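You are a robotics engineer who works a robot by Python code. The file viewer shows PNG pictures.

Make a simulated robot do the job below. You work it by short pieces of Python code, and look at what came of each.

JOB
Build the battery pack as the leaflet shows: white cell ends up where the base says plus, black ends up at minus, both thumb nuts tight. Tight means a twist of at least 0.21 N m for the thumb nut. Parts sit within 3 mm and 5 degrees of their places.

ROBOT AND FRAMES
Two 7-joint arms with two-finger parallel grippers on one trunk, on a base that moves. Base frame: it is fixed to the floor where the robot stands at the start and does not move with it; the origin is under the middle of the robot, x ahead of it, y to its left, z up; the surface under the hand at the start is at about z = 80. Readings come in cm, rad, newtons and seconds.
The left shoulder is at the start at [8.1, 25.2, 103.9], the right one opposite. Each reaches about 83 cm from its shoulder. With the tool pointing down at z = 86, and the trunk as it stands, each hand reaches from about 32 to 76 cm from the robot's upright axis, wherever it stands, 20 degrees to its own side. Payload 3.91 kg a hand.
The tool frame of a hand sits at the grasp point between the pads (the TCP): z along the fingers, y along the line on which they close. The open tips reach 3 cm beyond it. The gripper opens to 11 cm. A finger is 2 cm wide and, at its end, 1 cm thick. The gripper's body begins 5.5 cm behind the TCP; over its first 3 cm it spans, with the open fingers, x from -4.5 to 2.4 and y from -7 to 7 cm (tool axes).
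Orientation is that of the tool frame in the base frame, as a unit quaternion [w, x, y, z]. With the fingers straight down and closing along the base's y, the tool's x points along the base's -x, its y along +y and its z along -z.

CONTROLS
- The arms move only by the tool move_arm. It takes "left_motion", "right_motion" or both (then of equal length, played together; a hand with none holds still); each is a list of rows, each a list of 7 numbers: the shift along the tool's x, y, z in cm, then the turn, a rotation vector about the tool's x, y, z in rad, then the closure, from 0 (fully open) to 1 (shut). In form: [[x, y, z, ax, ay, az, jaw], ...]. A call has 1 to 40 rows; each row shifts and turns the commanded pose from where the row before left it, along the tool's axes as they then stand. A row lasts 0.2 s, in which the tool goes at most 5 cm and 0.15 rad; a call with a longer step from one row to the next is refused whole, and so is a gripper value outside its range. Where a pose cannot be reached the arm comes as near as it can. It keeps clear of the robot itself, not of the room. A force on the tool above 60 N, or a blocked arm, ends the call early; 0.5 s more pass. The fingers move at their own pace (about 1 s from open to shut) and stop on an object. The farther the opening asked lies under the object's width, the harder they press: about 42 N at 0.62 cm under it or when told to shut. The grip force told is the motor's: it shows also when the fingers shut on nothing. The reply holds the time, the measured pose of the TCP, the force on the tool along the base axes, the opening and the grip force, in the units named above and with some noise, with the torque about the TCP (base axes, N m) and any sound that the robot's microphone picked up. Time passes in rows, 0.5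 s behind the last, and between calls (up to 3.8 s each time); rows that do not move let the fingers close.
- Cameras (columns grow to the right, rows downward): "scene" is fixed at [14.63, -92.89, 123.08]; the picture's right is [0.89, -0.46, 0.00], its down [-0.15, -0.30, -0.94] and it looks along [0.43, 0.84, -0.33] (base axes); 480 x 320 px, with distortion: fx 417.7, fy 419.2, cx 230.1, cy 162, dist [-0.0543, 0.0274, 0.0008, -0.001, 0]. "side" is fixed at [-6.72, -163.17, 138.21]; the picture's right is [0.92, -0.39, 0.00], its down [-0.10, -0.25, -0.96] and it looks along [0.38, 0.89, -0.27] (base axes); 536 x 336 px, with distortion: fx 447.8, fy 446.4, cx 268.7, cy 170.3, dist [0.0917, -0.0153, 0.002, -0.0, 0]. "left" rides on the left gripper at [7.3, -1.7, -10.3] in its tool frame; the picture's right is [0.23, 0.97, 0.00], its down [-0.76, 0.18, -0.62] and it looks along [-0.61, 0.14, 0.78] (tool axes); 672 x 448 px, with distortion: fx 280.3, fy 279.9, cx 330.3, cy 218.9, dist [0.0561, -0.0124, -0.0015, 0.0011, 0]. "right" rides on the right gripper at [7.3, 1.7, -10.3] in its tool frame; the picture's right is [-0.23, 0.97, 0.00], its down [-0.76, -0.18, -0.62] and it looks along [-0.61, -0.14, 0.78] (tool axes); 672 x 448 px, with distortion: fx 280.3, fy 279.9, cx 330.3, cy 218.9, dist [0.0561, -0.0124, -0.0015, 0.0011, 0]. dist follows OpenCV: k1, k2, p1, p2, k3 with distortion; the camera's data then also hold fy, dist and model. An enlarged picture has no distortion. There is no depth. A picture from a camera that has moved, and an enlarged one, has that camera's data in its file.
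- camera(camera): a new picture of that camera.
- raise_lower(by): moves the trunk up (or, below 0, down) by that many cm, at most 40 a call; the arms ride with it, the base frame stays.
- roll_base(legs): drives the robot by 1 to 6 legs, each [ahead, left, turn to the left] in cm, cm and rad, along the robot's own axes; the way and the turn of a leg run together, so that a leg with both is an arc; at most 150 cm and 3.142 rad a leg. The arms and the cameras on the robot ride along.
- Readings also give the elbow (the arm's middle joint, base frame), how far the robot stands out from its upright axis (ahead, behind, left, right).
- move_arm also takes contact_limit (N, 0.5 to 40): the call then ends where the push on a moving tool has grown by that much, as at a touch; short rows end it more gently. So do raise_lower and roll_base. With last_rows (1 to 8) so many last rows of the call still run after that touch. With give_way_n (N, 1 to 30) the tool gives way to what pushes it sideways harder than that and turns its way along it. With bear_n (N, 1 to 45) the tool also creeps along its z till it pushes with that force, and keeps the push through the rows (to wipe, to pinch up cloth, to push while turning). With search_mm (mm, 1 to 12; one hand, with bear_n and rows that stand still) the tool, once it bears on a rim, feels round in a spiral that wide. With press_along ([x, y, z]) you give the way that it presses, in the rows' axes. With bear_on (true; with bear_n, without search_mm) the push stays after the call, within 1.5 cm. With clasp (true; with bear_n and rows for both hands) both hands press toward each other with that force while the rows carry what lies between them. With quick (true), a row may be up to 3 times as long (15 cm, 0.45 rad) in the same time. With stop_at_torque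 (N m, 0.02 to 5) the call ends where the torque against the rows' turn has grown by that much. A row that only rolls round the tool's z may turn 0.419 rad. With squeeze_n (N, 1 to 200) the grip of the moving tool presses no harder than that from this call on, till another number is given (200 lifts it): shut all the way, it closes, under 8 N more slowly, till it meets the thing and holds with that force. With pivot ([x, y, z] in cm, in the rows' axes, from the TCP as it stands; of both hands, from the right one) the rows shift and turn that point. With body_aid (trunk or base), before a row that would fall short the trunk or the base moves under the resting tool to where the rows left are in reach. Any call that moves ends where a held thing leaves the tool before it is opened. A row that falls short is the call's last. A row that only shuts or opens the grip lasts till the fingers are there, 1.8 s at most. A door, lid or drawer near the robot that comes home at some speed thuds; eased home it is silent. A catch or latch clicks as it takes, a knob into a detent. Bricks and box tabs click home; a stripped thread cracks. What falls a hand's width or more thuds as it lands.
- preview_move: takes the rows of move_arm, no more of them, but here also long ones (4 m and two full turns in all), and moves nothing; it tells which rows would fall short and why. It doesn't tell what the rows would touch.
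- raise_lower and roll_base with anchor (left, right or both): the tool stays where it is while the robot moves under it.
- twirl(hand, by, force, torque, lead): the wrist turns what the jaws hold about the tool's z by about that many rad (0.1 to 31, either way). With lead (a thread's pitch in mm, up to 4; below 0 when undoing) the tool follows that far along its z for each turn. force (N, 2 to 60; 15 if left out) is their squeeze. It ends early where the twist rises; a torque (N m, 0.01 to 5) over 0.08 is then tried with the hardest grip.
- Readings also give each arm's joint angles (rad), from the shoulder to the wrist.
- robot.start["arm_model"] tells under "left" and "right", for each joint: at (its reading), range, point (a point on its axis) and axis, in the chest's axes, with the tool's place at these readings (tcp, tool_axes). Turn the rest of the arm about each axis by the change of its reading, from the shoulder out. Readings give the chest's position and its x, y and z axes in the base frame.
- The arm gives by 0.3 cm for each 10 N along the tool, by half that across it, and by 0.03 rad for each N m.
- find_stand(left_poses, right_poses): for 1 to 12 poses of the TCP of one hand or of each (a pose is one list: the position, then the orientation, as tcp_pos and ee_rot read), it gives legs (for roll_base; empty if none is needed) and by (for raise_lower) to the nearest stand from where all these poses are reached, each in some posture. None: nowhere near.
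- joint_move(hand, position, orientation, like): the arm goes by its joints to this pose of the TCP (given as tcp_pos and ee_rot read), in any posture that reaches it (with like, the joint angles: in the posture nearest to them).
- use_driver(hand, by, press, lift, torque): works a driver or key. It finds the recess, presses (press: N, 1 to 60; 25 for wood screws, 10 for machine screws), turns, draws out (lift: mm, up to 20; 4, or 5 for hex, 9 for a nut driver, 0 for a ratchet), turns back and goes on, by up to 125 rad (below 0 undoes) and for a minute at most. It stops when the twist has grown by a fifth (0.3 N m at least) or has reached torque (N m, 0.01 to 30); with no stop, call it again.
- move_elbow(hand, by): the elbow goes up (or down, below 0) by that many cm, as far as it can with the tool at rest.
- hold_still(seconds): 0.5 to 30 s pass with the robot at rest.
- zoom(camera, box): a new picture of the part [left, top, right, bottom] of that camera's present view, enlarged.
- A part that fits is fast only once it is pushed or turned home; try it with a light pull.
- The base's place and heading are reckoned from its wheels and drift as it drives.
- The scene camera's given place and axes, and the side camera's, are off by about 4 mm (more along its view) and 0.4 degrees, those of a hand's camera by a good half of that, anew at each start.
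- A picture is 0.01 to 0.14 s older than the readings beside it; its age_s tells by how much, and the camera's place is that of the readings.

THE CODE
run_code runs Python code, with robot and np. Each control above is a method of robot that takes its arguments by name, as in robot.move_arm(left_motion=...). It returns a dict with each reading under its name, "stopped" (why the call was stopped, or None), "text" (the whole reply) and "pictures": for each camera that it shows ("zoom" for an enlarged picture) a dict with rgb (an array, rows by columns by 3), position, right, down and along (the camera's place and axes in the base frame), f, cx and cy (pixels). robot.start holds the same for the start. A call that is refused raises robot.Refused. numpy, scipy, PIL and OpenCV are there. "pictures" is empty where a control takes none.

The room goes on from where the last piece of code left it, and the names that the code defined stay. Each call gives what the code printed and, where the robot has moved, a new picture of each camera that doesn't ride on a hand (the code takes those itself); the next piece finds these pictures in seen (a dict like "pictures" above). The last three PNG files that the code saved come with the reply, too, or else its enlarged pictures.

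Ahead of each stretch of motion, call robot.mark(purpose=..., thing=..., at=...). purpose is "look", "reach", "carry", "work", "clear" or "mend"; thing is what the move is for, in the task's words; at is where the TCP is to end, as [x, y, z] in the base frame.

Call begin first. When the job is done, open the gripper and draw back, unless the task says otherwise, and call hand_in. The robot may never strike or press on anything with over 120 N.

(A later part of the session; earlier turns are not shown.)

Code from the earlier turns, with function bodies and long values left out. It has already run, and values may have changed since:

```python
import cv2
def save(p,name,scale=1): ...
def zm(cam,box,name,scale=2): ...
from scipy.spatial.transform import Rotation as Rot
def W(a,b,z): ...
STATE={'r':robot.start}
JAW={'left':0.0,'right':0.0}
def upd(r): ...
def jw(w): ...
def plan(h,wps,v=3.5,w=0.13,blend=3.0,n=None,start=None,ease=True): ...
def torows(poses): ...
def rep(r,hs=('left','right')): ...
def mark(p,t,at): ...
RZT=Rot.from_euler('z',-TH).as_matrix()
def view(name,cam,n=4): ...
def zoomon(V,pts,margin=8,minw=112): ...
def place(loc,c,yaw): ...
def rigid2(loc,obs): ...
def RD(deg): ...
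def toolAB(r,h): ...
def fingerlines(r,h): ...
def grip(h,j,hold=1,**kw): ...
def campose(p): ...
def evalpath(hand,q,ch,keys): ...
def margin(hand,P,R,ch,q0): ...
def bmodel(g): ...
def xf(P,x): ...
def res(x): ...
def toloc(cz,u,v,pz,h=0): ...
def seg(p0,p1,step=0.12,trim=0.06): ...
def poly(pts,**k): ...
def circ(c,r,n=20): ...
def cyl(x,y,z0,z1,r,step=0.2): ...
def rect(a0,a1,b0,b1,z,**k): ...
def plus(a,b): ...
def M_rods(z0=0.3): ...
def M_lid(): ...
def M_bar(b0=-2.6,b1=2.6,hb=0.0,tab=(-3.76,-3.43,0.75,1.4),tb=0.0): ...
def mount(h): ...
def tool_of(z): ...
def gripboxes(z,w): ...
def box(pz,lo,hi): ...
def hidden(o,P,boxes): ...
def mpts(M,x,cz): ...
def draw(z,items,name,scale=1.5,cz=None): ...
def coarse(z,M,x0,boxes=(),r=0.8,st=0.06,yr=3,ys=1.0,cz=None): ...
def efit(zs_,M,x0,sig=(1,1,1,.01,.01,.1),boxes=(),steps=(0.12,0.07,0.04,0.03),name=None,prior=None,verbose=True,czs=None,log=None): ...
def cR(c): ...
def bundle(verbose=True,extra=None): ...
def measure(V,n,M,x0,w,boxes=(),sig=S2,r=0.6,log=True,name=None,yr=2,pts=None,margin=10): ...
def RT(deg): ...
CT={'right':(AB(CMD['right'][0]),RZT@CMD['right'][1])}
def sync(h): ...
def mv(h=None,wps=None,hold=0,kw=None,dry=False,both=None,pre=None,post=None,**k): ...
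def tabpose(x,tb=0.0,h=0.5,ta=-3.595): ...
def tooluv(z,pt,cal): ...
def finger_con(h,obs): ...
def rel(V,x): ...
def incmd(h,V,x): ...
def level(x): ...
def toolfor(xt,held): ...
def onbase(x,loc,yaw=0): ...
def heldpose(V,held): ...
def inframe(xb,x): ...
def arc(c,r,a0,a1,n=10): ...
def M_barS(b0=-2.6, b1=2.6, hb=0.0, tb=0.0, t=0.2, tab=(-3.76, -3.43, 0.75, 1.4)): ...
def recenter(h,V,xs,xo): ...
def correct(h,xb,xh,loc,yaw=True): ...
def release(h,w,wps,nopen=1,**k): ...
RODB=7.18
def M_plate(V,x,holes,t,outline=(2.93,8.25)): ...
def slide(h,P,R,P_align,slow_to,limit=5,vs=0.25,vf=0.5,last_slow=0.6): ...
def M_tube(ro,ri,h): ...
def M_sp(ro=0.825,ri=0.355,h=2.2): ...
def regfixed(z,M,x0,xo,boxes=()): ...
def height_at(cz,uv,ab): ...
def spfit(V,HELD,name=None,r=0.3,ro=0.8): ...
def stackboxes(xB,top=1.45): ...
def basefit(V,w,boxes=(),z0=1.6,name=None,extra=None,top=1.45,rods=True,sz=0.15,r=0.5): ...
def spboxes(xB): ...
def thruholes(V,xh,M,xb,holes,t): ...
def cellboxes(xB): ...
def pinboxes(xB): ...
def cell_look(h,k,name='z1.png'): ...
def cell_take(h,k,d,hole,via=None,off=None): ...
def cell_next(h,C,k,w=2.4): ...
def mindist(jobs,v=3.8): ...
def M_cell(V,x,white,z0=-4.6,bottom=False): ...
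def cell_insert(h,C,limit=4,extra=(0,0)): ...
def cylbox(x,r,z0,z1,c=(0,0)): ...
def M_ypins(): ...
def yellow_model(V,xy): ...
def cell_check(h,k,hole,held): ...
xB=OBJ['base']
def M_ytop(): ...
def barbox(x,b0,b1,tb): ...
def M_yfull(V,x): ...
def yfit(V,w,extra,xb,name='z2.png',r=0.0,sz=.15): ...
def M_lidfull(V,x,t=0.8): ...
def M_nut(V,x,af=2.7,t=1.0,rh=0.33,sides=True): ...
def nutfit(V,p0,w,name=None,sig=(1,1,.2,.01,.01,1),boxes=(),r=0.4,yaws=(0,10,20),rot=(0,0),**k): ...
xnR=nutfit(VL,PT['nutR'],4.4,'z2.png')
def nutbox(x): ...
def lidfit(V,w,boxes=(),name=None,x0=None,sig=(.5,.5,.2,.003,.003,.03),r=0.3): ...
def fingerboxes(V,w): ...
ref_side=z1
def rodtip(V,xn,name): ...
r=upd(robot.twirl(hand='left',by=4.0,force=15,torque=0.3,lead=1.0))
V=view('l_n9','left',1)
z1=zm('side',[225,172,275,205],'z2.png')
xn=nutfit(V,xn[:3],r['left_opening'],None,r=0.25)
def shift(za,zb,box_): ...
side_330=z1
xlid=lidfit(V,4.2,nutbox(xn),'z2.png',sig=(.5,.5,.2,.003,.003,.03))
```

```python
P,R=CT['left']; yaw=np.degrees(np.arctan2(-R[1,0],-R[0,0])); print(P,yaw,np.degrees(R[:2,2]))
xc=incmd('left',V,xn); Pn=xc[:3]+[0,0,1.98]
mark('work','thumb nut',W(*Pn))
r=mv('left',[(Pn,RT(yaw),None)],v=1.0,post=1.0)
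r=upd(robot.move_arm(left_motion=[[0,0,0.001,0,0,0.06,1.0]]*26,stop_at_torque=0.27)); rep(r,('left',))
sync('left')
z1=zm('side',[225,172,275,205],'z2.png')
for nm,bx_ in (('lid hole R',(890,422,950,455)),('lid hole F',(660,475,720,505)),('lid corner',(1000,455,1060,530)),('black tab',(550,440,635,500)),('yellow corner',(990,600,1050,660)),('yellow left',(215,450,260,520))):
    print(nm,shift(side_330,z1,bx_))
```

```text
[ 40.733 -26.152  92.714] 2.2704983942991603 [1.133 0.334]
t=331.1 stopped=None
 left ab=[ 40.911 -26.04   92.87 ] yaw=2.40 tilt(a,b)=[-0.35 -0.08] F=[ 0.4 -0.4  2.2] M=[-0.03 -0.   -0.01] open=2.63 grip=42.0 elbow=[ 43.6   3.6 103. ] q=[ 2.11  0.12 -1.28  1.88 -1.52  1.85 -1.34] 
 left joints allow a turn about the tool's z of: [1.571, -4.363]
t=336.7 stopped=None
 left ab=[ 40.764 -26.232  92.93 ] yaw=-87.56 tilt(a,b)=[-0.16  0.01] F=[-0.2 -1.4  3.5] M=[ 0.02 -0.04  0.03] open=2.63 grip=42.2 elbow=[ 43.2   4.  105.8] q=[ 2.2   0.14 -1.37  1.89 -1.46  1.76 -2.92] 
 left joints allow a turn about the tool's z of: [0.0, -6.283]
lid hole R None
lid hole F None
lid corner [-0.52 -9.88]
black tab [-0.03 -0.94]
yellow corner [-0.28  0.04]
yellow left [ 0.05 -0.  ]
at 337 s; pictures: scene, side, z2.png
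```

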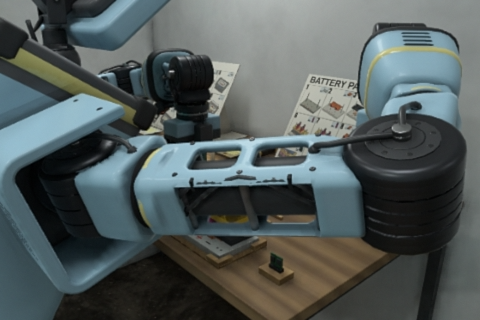

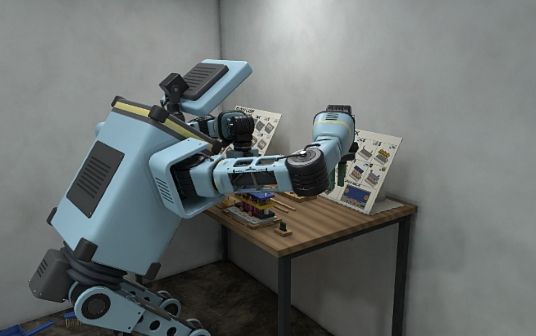

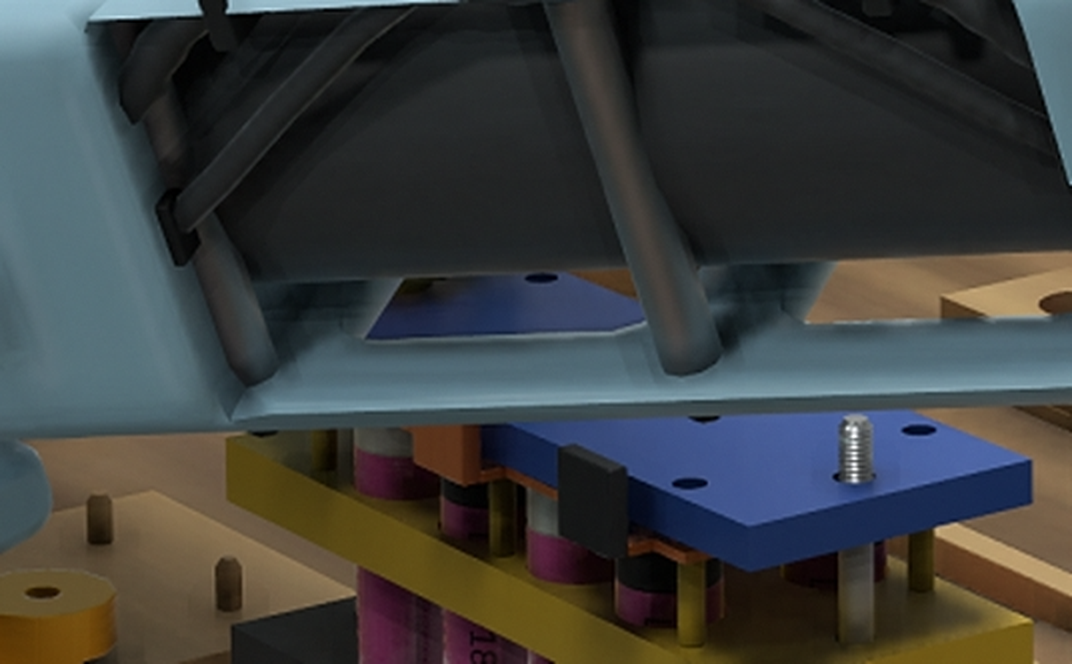

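```python
mark('mend','thumb nut',W(*CT['left'][0]))
r=upd(robot.move_arm(left_motion=[[0,0,-0.004,0,0,-0.27,1.0]]*6,stop_at_torque=0.3)); rep(r,('left',))
sync('left')
z1=zm('side',[225,172,275,205],'z2.png')
for nm,bx_ in (('lid hole R',(890,422,950,455)),('lid hole F',(660,475,720,505)),('lid corner',(1000,455,1060,530)),('black tab',(550,440,635,500)),('yellow corner',(990,600,1050,660)),('yellow left',(215,450,260,520))):
    print(nm,shift(ref_side,z1,bx_))
```

```text
t=338.3 stopped=None
 left ab=[ 40.772 -26.152  93.01 ] yaw=5.19 tilt(a,b)=[-0.35 -0.09] F=[0.5 1.4 4.3] M=[ 0.04  0.05 -0.02] open=2.63 grip=42.0 elbow=[ 43.    4.8 108.6] q=[ 2.28  0.15 -1.44  1.88 -1.4   1.67 -1.31] 
 left joints allow a turn about the tool's z of: [1.571, -4.538]
lid hole R [-1.69 -1.  ]
lid hole F [-1.79 -1.12]
lid corner [-1.69 -1.15]
black tab [-0.9 -0.2]
yellow corner [-0.79 -0.62]
yellow left [-1.24 -0.77]
at 338 s; pictures: scene, side, z2.png
```

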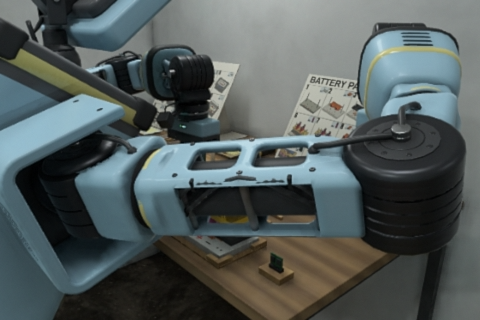

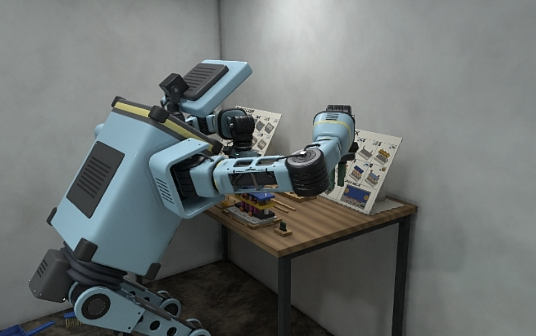

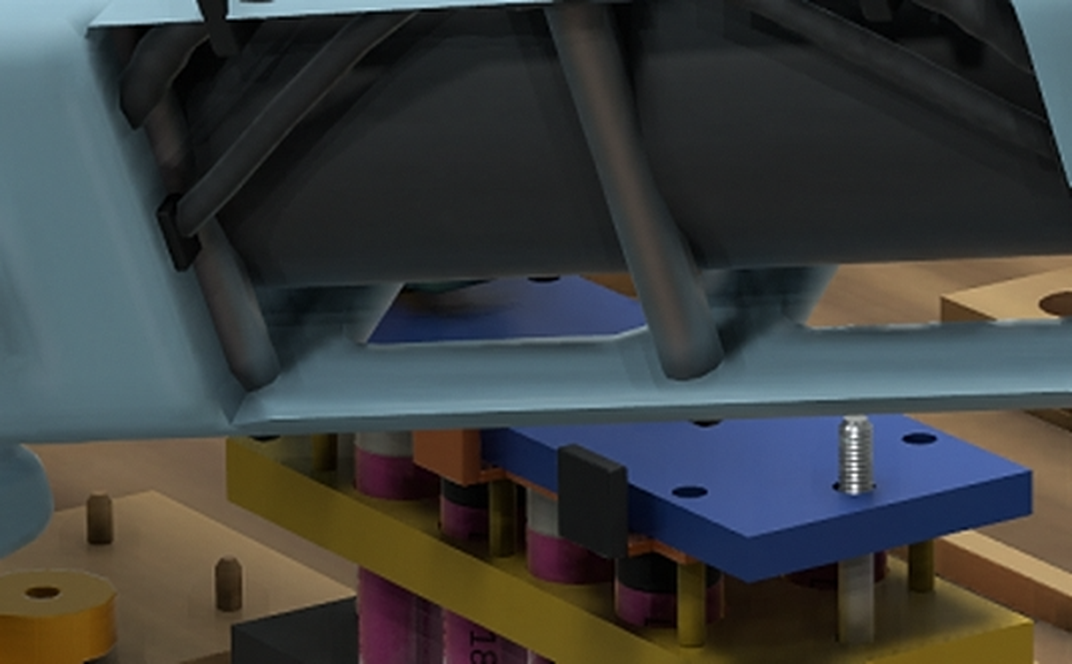

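```python
P0=CT['left'][0].copy(); print(P0)
Pn=xnR[:3]+[0.05,0,0]; Pn[2]=87.8
wps=[(P0+[0,0,3.2],RT(20),None),(Pn+[0.3,-0.8,6.5],RT(115),None),(Pn,RT(129.9),jw(3.8))]
mv('left',wps,v=3.0,w=0.145,dry=True)
mark('reach','second thumb nut',W(*Pn))
r=release('left',3.9,wps,v=3.0,w=0.145)
V=view('l_m1','left',1)
xn=nutfit(V,xnR[:3],3.8,'z1.png',r=0.4); save(V,'z2.png',2)
xc=incmd('left',V,xn); print(xc,xc[:3]+[0,0,2.1]-CT['left'][0])
```

```text
[ 40.749 -26.108  92.968]
17 every row is in reach
Traceback (most recent call last):
  File "code139", line 6, in <module>
    r=release('left',3.9,wps,v=3.0,w=0.145)
TypeError: release() got multiple values for argument 'w'
at 338 s; pictures: scene, side
```

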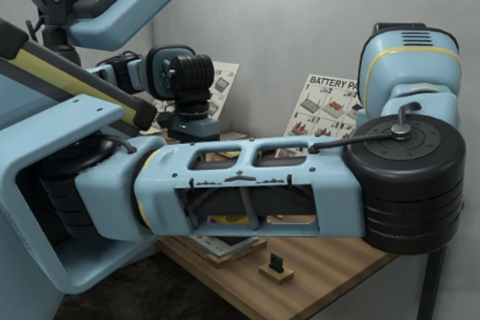

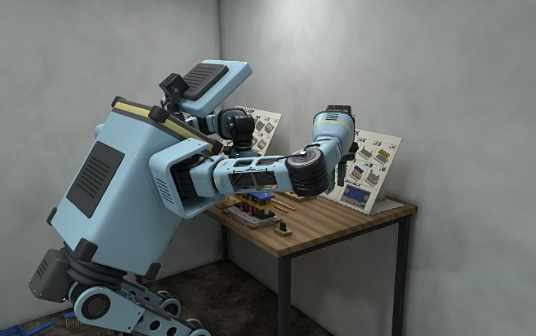

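```python
mark('reach','second thumb nut',W(*Pn))
r=release('left',3.9,wps,v=3.0)
V=view('l_m1','left',1)
xn=nutfit(V,xnR[:3],3.8,'z1.png',r=0.4); save(V,'z2.png',2)
xc=incmd('left',V,xn); print(xc,xc[:3]+[0,0,2.1]-CT['left'][0])
```

```text
t=343.5 stopped=None
 left ab=[ 37.875 -18.474  87.61 ] yaw=130.38 tilt(a,b)=[0.06 0.1 ] F=[0.  0.5 0.7] M=[-0.03  0.02  0.  ] open=3.80 grip=0.1 elbow=[ 41.1  12.3 110.3] q=[ 2.39  0.38 -1.68  2.19 -1.41  1.43  0.91] 
 left joints allow a turn about the tool's z of: [3.84, -2.094]
 fit pos [ 37.797 -18.413  81.995] rot [ 0.04 -0.03 10.19] n 84 inl 84 sd [0.02  0.016 0.055] [0.5  0.48 2.22]
[ 37.718 -18.426  82.122  -0.002   0.001   0.169] [-0.154 -0.017 -3.578]
at 344 s; pictures: scene, side, z1.png, z2.png
```

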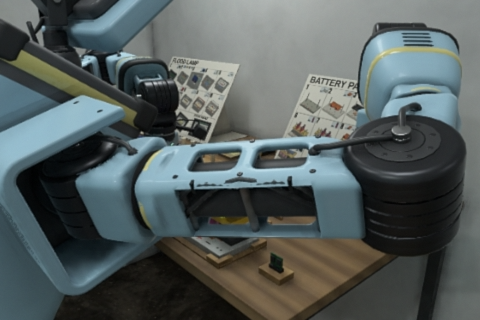

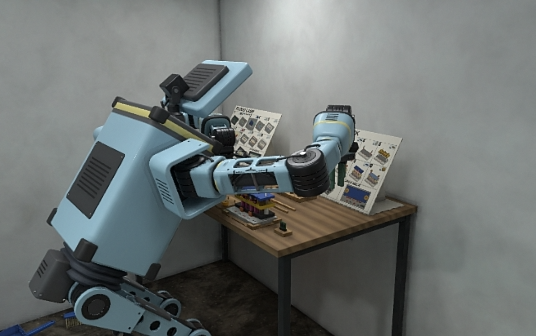

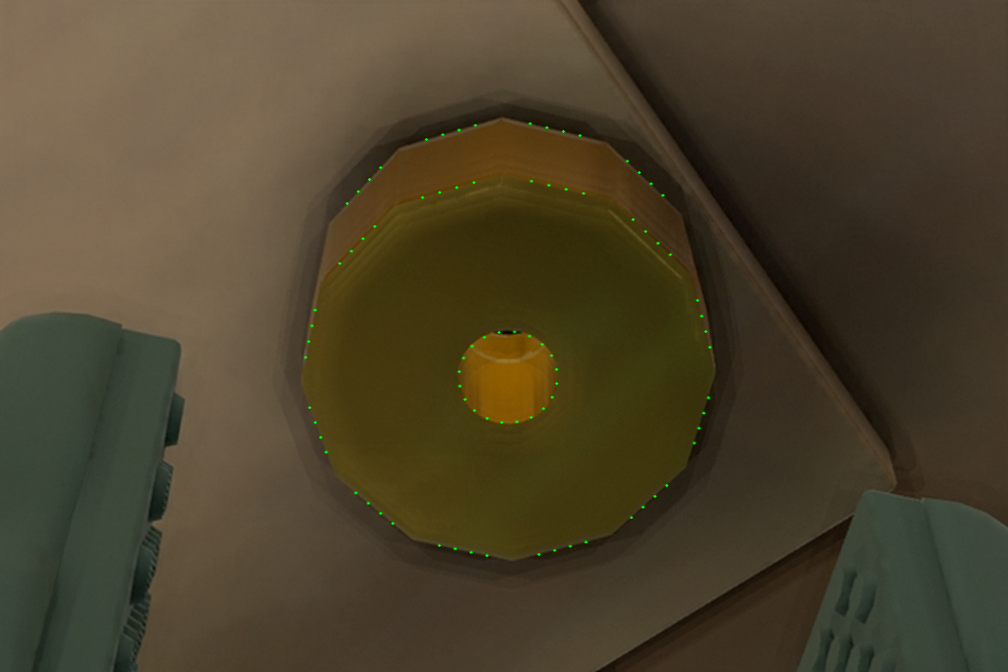

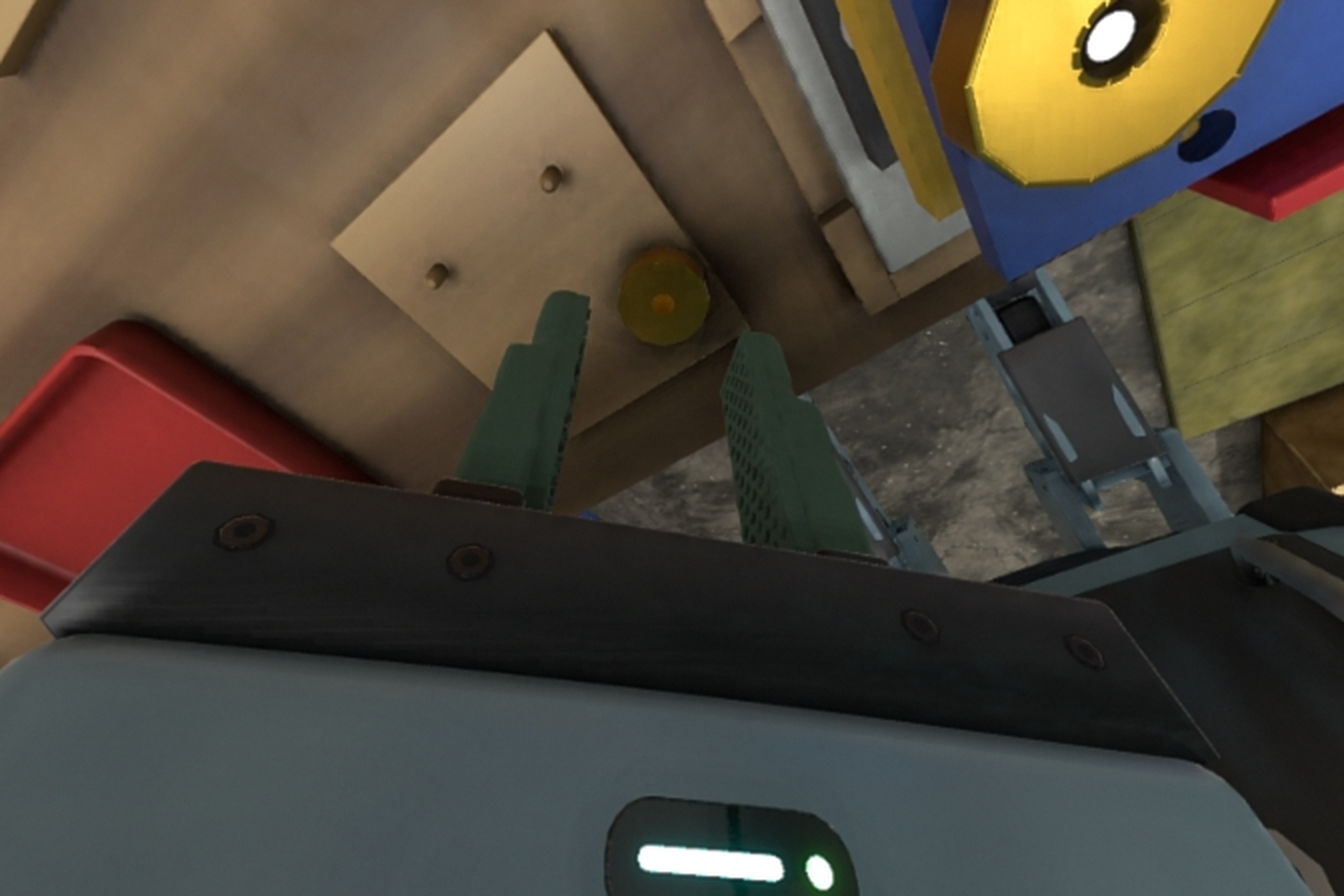

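```python
Pg=xc[:3]+[0,0,2.15]; Rg=RT(120+np.degrees(xc[5]))
mark('reach','second thumb nut',W(*Pg))
r=mv('left',[(Pg,Rg,None)],v=0.6,kw=dict(contact_limit=5))
if not r['stopped']:
    r=upd(robot.move_arm(left_motion=[[0,0,0,0,0,0,1.0]])); JAW['left']=1.0; rep(r,('left',))
    V=view('l_m2','left',1)
    xn=nutfit(V,xn[:3],2.7,'z1.png',r=0.25); print(rel(V,xn)[0],np.degrees(xn[3:]))
    heldN=(rel(V,xn)[0],rel(V,xn)[1])
    Pt=onbase(xB,(0,-RODB,8.88+3.2+3.5))[:3]+[0.05,-0.05,0]
    P0=CT['left'][0]
    wps=[(P0+[0,0,7],RT(135),None),((39.0,-23,98),RT(170),None),(Pt+[0,3,0.7],RT(208),None),(Pt,RT(212),None)]
    mv('left',wps,v=3.2,dry=True)
```

```text
t=345.5 stopped=None
 left ab=[ 37.893 -18.396  84.14 ] yaw=130.17 tilt(a,b)=[-0.1   0.06] F=[0.3 0.2 0.5] M=[0.02 0.01 0.  ] open=3.80 grip=0.0 elbow=[ 41.8  11.8 108.3] q=[ 2.33  0.37 -1.74  2.2  -1.51  1.39  0.93] 
 left joints allow a turn about the tool's z of: [3.84, -2.094]
t=346.1 stopped=None
 left ab=[ 37.891 -18.405  84.14 ] yaw=129.66 tilt(a,b)=[-0.04  0.16] F=[ 0.3  1.  -0.3] M=[ 0.03  0.   -0.01] open=2.67 grip=41.8 elbow=[ 41.6  11.4 108.4] q=[ 2.33  0.37 -1.74  2.2  -1.51  1.4   0.92] 
 left joints allow a turn about the tool's z of: [3.84, -2.094]
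 fit pos [ 37.863 -18.286  81.954] rot [ 0.03 -0.12 10.05] n 74 inl 74 sd [0.022 0.018 0.049] [0.49 0.47 2.46]
[-0.048  0.     2.173] [ 0.028 -0.116 10.055]
15 left hand would fall short: row 14, 15 (row 14: the arm would meet the robot's body; short by 2.2 cm and 0.052 rad; the last pose is in reach with the trunk moved by 15.0 cm; with body_aid the robot looks for a place from which the rows are in reach)
at 346 s; pictures: scene, side, z1.png
```

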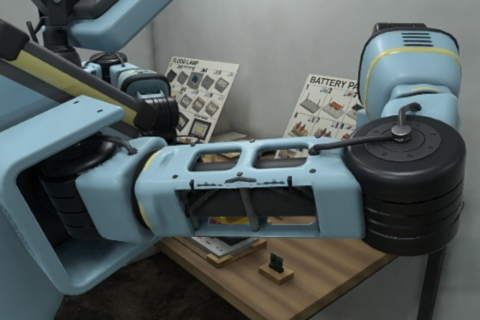

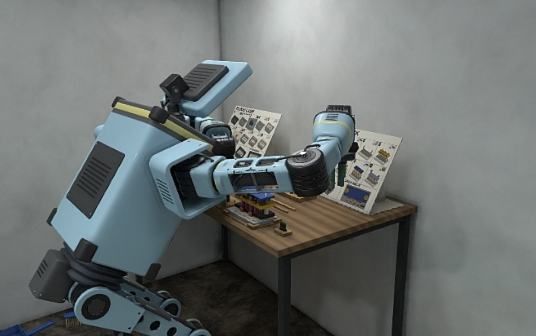

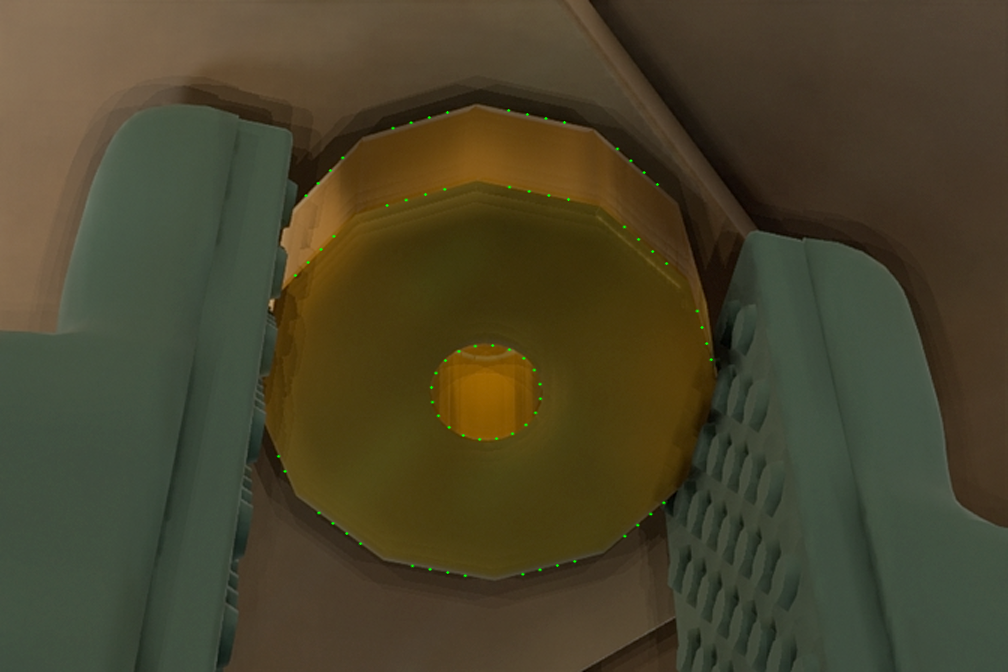

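```python
def pose(P,R):
    Rb=RZT.T@R; q=Rot.from_matrix(Rb).as_quat(); return [float(v) for v in W(*P)]+[float(q[3]),float(q[0]),float(q[1]),float(q[2])]
print(pose(*CT['left']),STATE['r']['left_tcp_pos'],STATE['r']['left_ee_rot'])
rodR=onbase(xB,(0,-RODB,0))[:3]; rodL=onbase(xB,(0,RODB,0))[:3]
Lp=[pose((*rodR[:2],z_),RT(y_)) for z_,y_ in ((97.5,210),(93,210),(93,120),(93,30),(93,-60),(97.5,90))]+[pose((*rodL[:2],93),RT(y_)) for y_ in (120,0)]
tb=onbase(xB,(-4.98,-7.3,0))[:3]
Rp=[pose((39.3,-51.7,86.5),RT(90)),pose((39.3,-51.7,92),RT(90)),pose((*tb[:2],87.5),RT(90)),pose((*tb[:2],92),RT(90))]
print(robot.find_stand(left_poses=Lp)['text'])
print(robot.find_stand(right_poses=Rp)['text'])
print(robot.find_stand(left_poses=Lp,right_poses=Rp)['text'])
for y_ in (212,150,90,30):
    wps=[(P0+[0,0,7],RT(135),None),((39.0,-23,98),RT((y_+135)/2),None),(Pt+[0,3,0.7],RT(y_),None),(Pt,None,None),(Pt-[0,0,4.5],None,None)]
    mv('left',wps,v=3.2,dry=True)
z=zm('side',[60,150,360,336],'z1.png')
```

```text
[40.89633075112295, -9.469463138528804, 84.27173250317549, 0.0, 0.9474472633813427, -0.31991199275926596, 0.0] [41.06, -9.41, 84.14] [-0.001, 0.947, -0.32, -0.001]
legs: [[0.0, -7.5, 0.0]]
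by: 0.0
legs: []
by: 0.0
legs: [[0.0, -7.5, 0.0]]
by: 0.0
17 left hand would fall short: row 14, 15, 16, 17 (row 14: the arm would meet the robot's body; short by 1.4 cm and 0.035 rad; the last pose is in reach with the trunk moved by 10.0 cm; with body_aid the robot looks for a place from which the rows are in reach)
14 left hand would fall short: row 11, 12 (row 11: the arm would meet the robot's body; short by 2.0 cm and 0.017 rad; the last pose is in reach with the trunk moved by 10.0 cm; with body_aid the robot looks for a place from which the rows are in reach)
14 left hand would fall short: row 11, 12 (row 11: the arm would meet the robot's body; short by 1.9 cm and 0.035 rad; the last pose is in reach with the trunk moved by 10.0 cm; with body_aid the robot looks for a place from which the rows are in reach)
21 left hand would fall short: row 18, 19 (row 18: the arm would meet the robot's body; short by 2.0 cm and 0.07 rad; the last pose is in reach with the trunk moved by 10.0 cm; with body_aid the robot looks for a place from which the rows are in reach)
at 346 s; pictures: scene, side, z1.png
```

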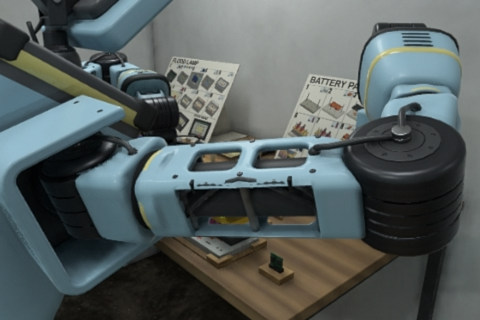

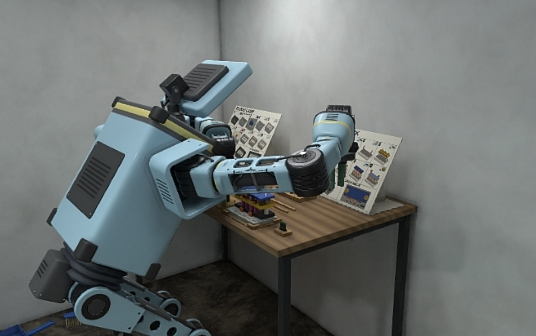

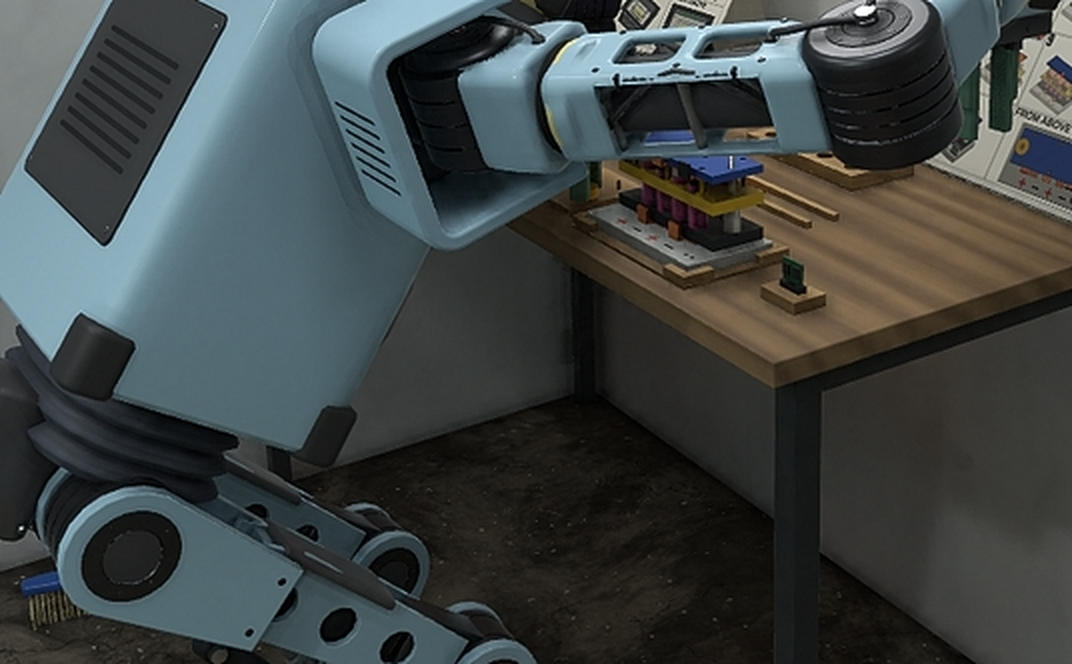

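```python
mark('carry','second thumb nut',W(*(CT['left'][0]+[0,0,13])))
r=upd(robot.raise_lower(by=13)); rep(r); print(r['chest position'],r['chest axes'])
sync('left'); sync('right')
P0=CT['left'][0].copy()
wps=[((39.0,-25,98),RT(172),None),(Pt+[0,3,0.5],RT(205),None),(Pt,RT(210),None)]
mv('left',wps,v=3.2,dry=True)
ps=plan('left',wps+[(Pt-[0,0,4],None,None)],start=CT['left'],v=3.2)
print(robot.preview_move(left_motion=torows(ps)+[[0,0,0,0,0,0.4,1.0]]*13)['text'])
```

```text
t=348.3 stopped=None
 left ab=[ 37.736 -18.318  97.07 ] yaw=129.80 tilt(a,b)=[0. 0.] F=[-1.  -0.3  0.1] M=[-0.02 -0.01 -0.02] open=2.67 grip=42.2 elbow=[ 39.1  12.5 113.9] q=[ 1.88  0.39 -1.49  2.13 -1.63  1.66  0.84]
 right ab=[ 51.824 -61.987 112.07 ] yaw=90.16 tilt(a,b)=[ 0.07 -0.09] F=[-0.1  0.1  0.9] M=[-0.04 -0.01 -0.02] open=2.97 grip=0.0 elbow=[ 27.6 -75.7 118.2] q=[ 1.98  1.05 -1.13  1.65  1.61 -2.01 -0.96] 
 
[11.1, -21.27, 117.5] [[0.8898, 0.2172, -0.4014], [-0.2371, 0.9715, 0.0001], [0.3899, 0.0951, 0.9159]]
13 every row is in reach
left hand would fall short: row 27 (row 27: joint 7 at its end (1 is at the shoulder); short by 0.0 cm and 0.052 rad; another posture of the arm reaches the last pose; with body_aid the robot looks for a place from which the rows are in reach)
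at 348 s; pictures: scene, side
```

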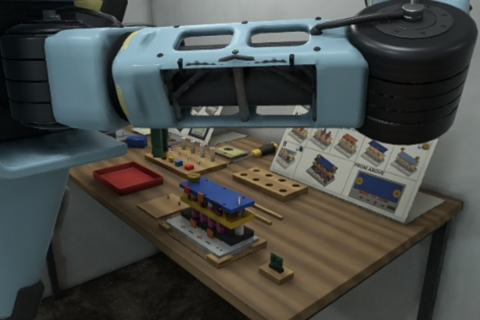

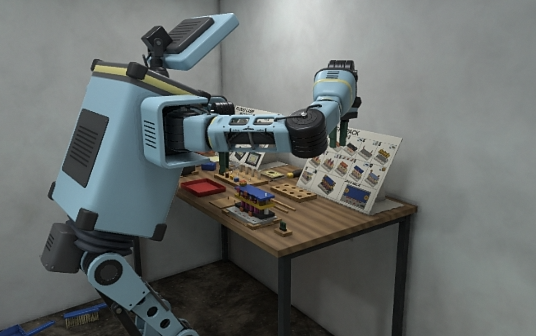

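```python
wps=[((39.2,-27,97.8),RT(178),None),(Pt+[0,2.5,0.3],RT(220),None),(Pt,RT(225),None)]
mv('left',wps,v=3.2,dry=True)
mark('carry','second thumb nut',W(*Pt))
r=mv('left',wps,v=3.2,hold=1)
V=view('l_m3','left',1)
xn=nutfit(V,heldpose(V,heldN)[:3],2.7,None,r=0.15); print(rel(V,xn)[0],np.degrees(xn[3:]))
nb=nutbox(xn)+nutbox(onbase(xB,(0,RODB,9.1)))
xlid=lidfit(V,2.7,nb,'z1.png')
z=zoomon(V,[onbase(xlid,p)[:3] for p in [(-.6,-6.6,0),(.6,-7.6,1.2)]])
Mrod=np.vstack([circ((0,-RODB,1.17),0.2,20),cyl(0,-RODB,0.1,1.0,0.3),circ((0,-RODB,0),0.38,20)])
draw(z,[(Mrod,xlid,[])],'z2.png'); print('nut in lid',inframe(xlid,xn))
z1=zm('scene',[170,170,270,240],'z3.png')
```

```text
15 every row is in reach
t=351.7 stopped=None
 left ab=[ 40.688 -40.655  97.28 ] yaw=-135.10 tilt(a,b)=[-0.06  0.22] F=[-0.1 -0.3 -1.2] M=[-0.01  0.    0.  ] open=2.67 grip=42.1 elbow=[ 38.6  -9.7 114. ] q=[ 1.88 -0.29 -1.48  1.34 -1.7   1.67  2.39] 
 left joints allow a turn about the tool's z of: [5.236, -0.524]
 fit pos [ 40.698 -40.578  95.095] rot [ 0.14  0.01 15.31] n 75 inl 72 sd [0.016 0.023 0.05 ] [0.47 0.49 2.49]
[-0.072  0.006  2.226] [ 0.14   0.009 15.314]
lid fit pos [ 40.777 -33.19   89.527] rot [-0.02  0.01 -0.49] n 120 inl 91 sd [0.014 0.013 0.037] [0.16 0.17 0.11]
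nut in lid (array([-0.017, -7.39 ,  5.567]), array([ 0.153, -0.005, 15.807]))
at 352 s; pictures: scene, side, z1.png, z2.png, z3.png
```

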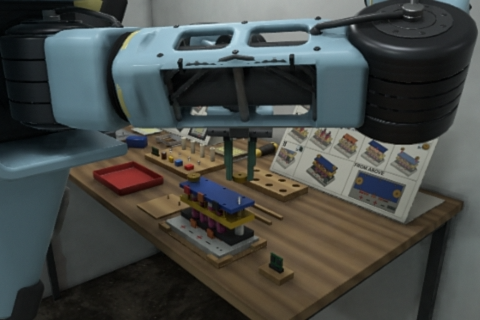

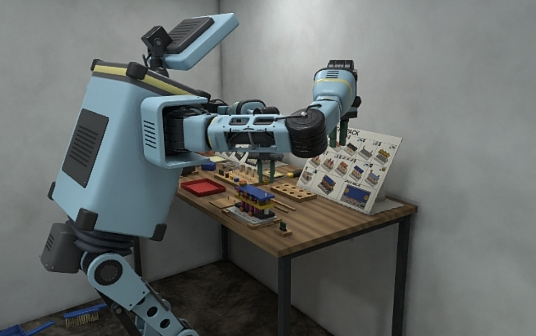

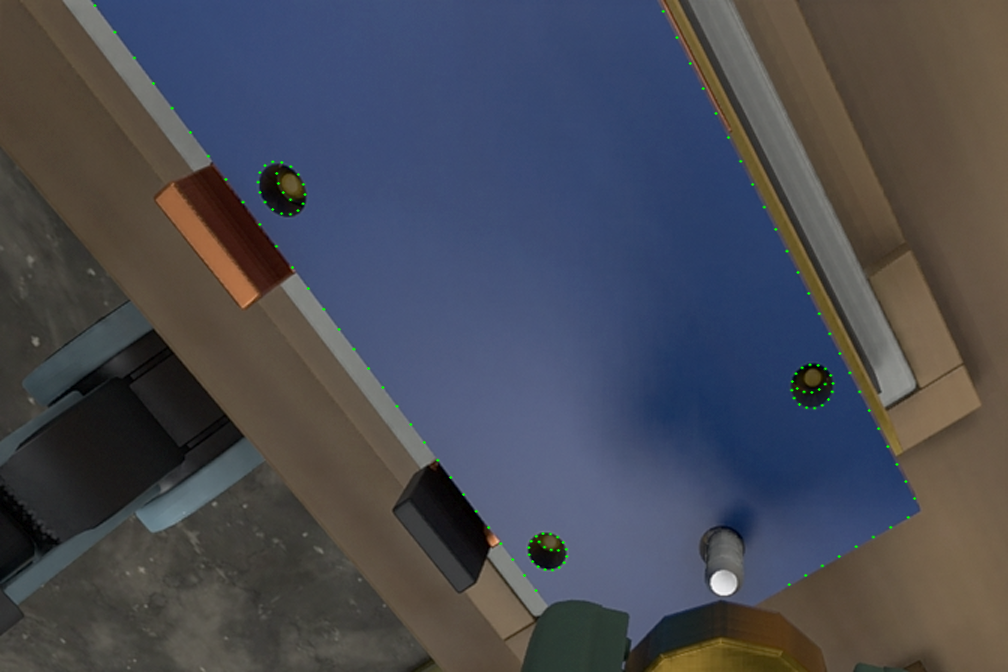

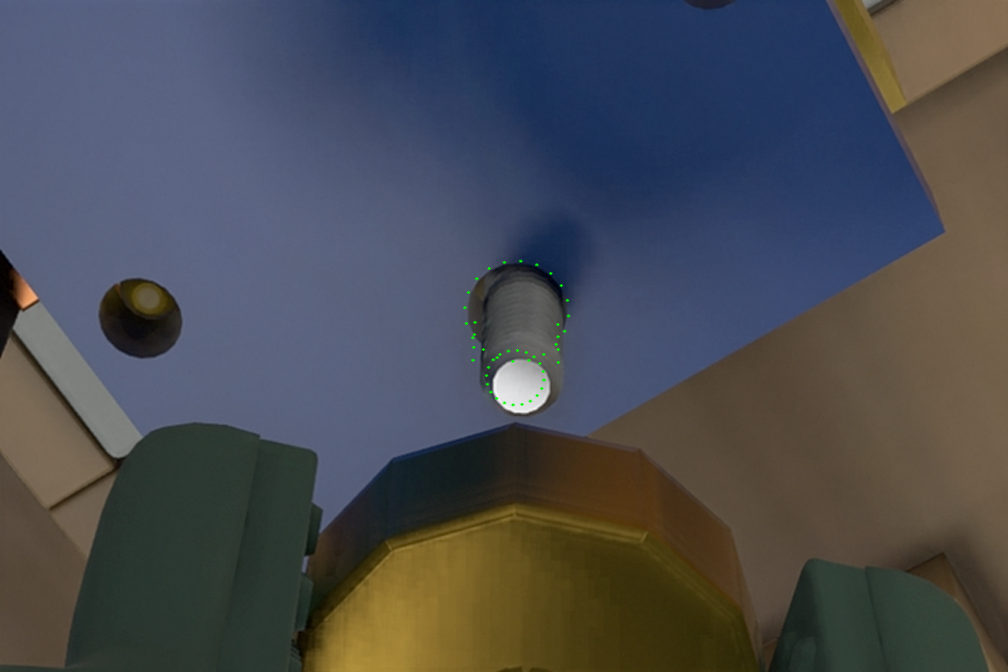

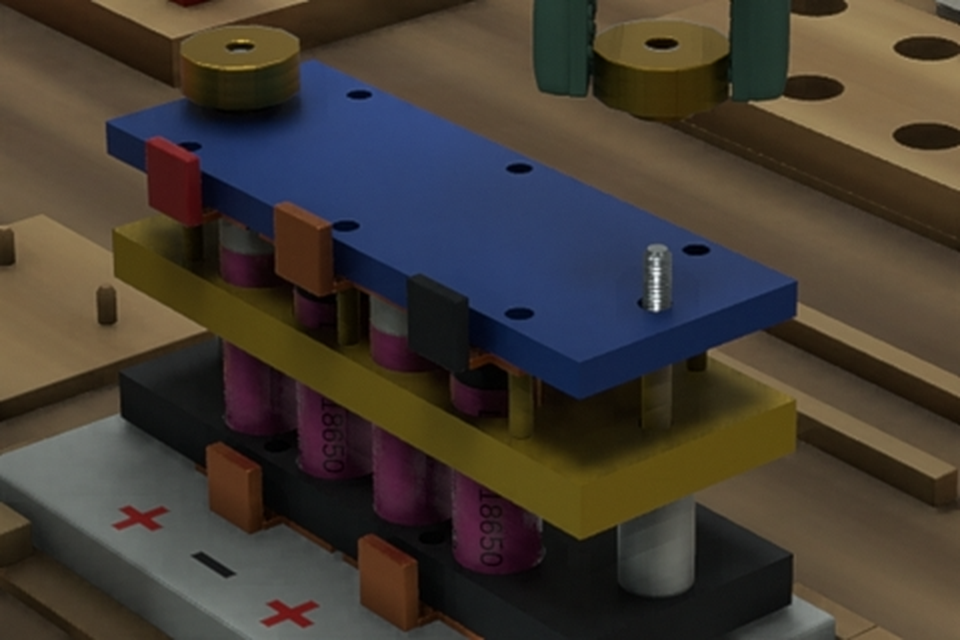

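```python
ref_scene=z1
P,R=correct('left',xlid,xn,(-0.005,-7.245,1.17+1.4),yaw=False); print(P-CT['left'][0])
a=plan('left',[(P+[0,0,0.4],None,None)],start=CT['left'],v=0.5,ease=False)
b=plan('left',[(P+[0,0,-0.8],None,None)],start=a[-1][:2],v=0.12,ease=False)
a=[(np.r_[P[:2],p[0][2]] if i>=2 else p[0],p[1],p[2]) for i,p in enumerate(a)]
ps=a+b[1:]
mark('carry','second thumb nut',W(*P))
r=upd(robot.move_arm(left_motion=torows(ps),contact_limit=3)); CT['left']=ps[-1][:2]; rep(r,('left',))
if r['stopped']: sync('left')
V=view('l_m4','left',1)
xn=nutfit(V,heldpose(V,heldN)[:3],2.7,'z1.png',r=0.15); print(rel(V,xn)[0],np.degrees(xn[3:]))
xlid=lidfit(V,2.7,nutbox(xn)); print('nut in lid',inframe(xlid,xn))
z1=zm('scene',[215,180,265,213],'z3.png')
```

```text
[ 0.012  0.144 -2.997]
t=355.4 stopped=None
 left ab=[ 40.735 -40.45   93.51 ] yaw=-135.10 tilt(a,b)=[-0.06  0.22] F=[-0.5  0.4 -1.2] M=[-0.02 -0.01 -0.01] open=2.67 grip=41.8 elbow=[ 38.5  -9.7 111.6] q=[ 1.82 -0.28 -1.54  1.33 -1.74  1.61  2.38] 
 left joints allow a turn about the tool's z of: [5.236, -0.524]
 fit pos [ 40.581 -40.516  91.055] rot [  0.21  -0.15 -14.99] n 73 inl 69 sd [0.019 0.029 0.061] [0.48 0.51 2.79]
[-0.173  0.037  2.461] [  0.212  -0.152 -14.989]
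lid fit pos [ 40.678 -33.184  89.424] rot [-0.    0.02 -0.3 ] n 83 inl 72 sd [0.013 0.011 0.029] [0.17 0.17 0.13]
nut in lid (array([-0.06 , -7.333,  1.63 ]), array([  0.218,  -0.174, -14.692]))
at 355 s; pictures: scene, side, z1.png, z3.png
```

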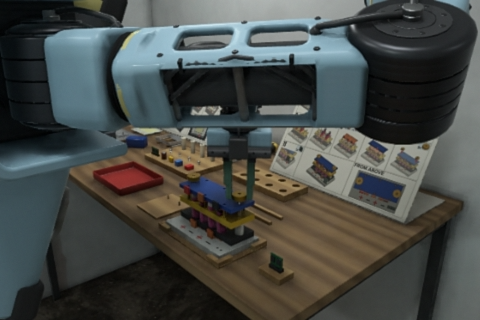

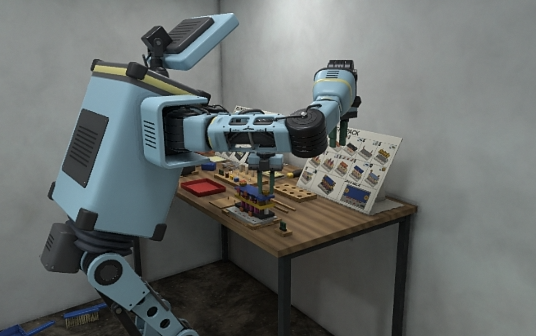

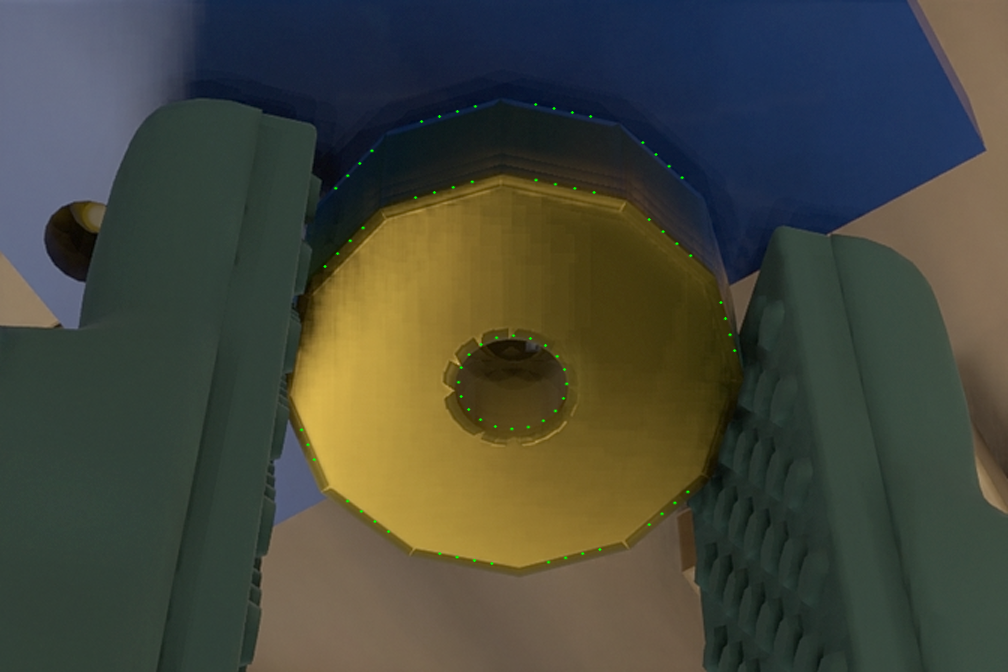

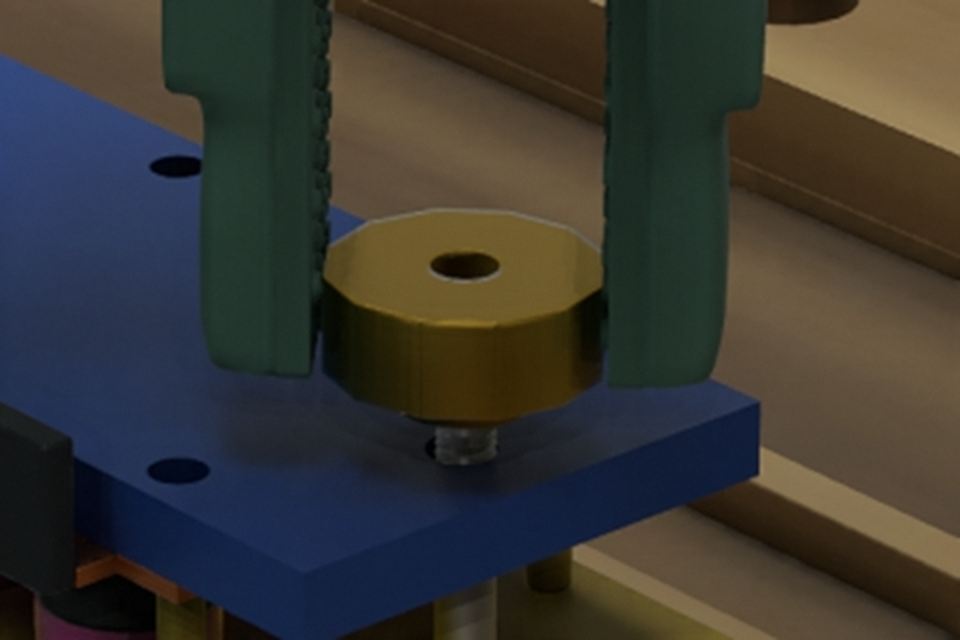

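```python
mark('work','second thumb nut',W(*(CT['left'][0]-[0,0,0.15])))
r=upd(robot.move_arm(left_motion=[[0,0,0,0,0,0.39,1.0]]*13,bear_n=4,stop_at_torque=0.15)); rep(r,('left',))
sync('left')
V=view('l_m5','left',1)
xn=nutfit(V,heldpose(V,heldN)[:3],2.7,'z1.png',r=0.15,sig=(1,1,.1,.01,.01,1)); print(rel(V,xn)[0],np.degrees(xn[3:]))
xlid=lidfit(V,2.7,nutbox(xn)); print('nut in lid',inframe(xlid,xn))
z=rodtip(V,xn,'z2.png')
z1=zm('scene',[215,180,265,213],'z3.png')
```

```text
t=359.2 stopped=None
 left ab=[ 40.521 -40.575  93.38 ] yaw=-65.57 tilt(a,b)=[ 0.1  -0.23] F=[-1.3 -2.5  3.5] M=[-0.08  0.03  0.  ] open=2.67 grip=41.9 elbow=[ 38.6  -9.8 114.6] q=[ 1.93 -0.28 -1.65  1.34 -1.61  1.49 -2.68] 
 left joints allow a turn about the tool's z of: [0.175, -5.76]
 fit pos [ 40.574 -40.438  91.047] rot [-0.02  0.02 -5.2 ] n 75 inl 74 sd [0.016 0.021 0.046] [0.47 0.47 2.43]
[-0.054  0.001  2.195] [-0.016  0.018 -5.2  ]
lid fit pos [ 40.649 -33.205  89.382] rot [-0.   -0.02 -0.86] n 95 inl 91 sd [0.011 0.009 0.024] [0.16 0.16 0.11]
nut in lid (array([ 0.035, -7.233,  1.665]), array([-0.015,  0.041, -4.337]))
at 359 s; pictures: scene, side, z1.png, z2.png, z3.png
```

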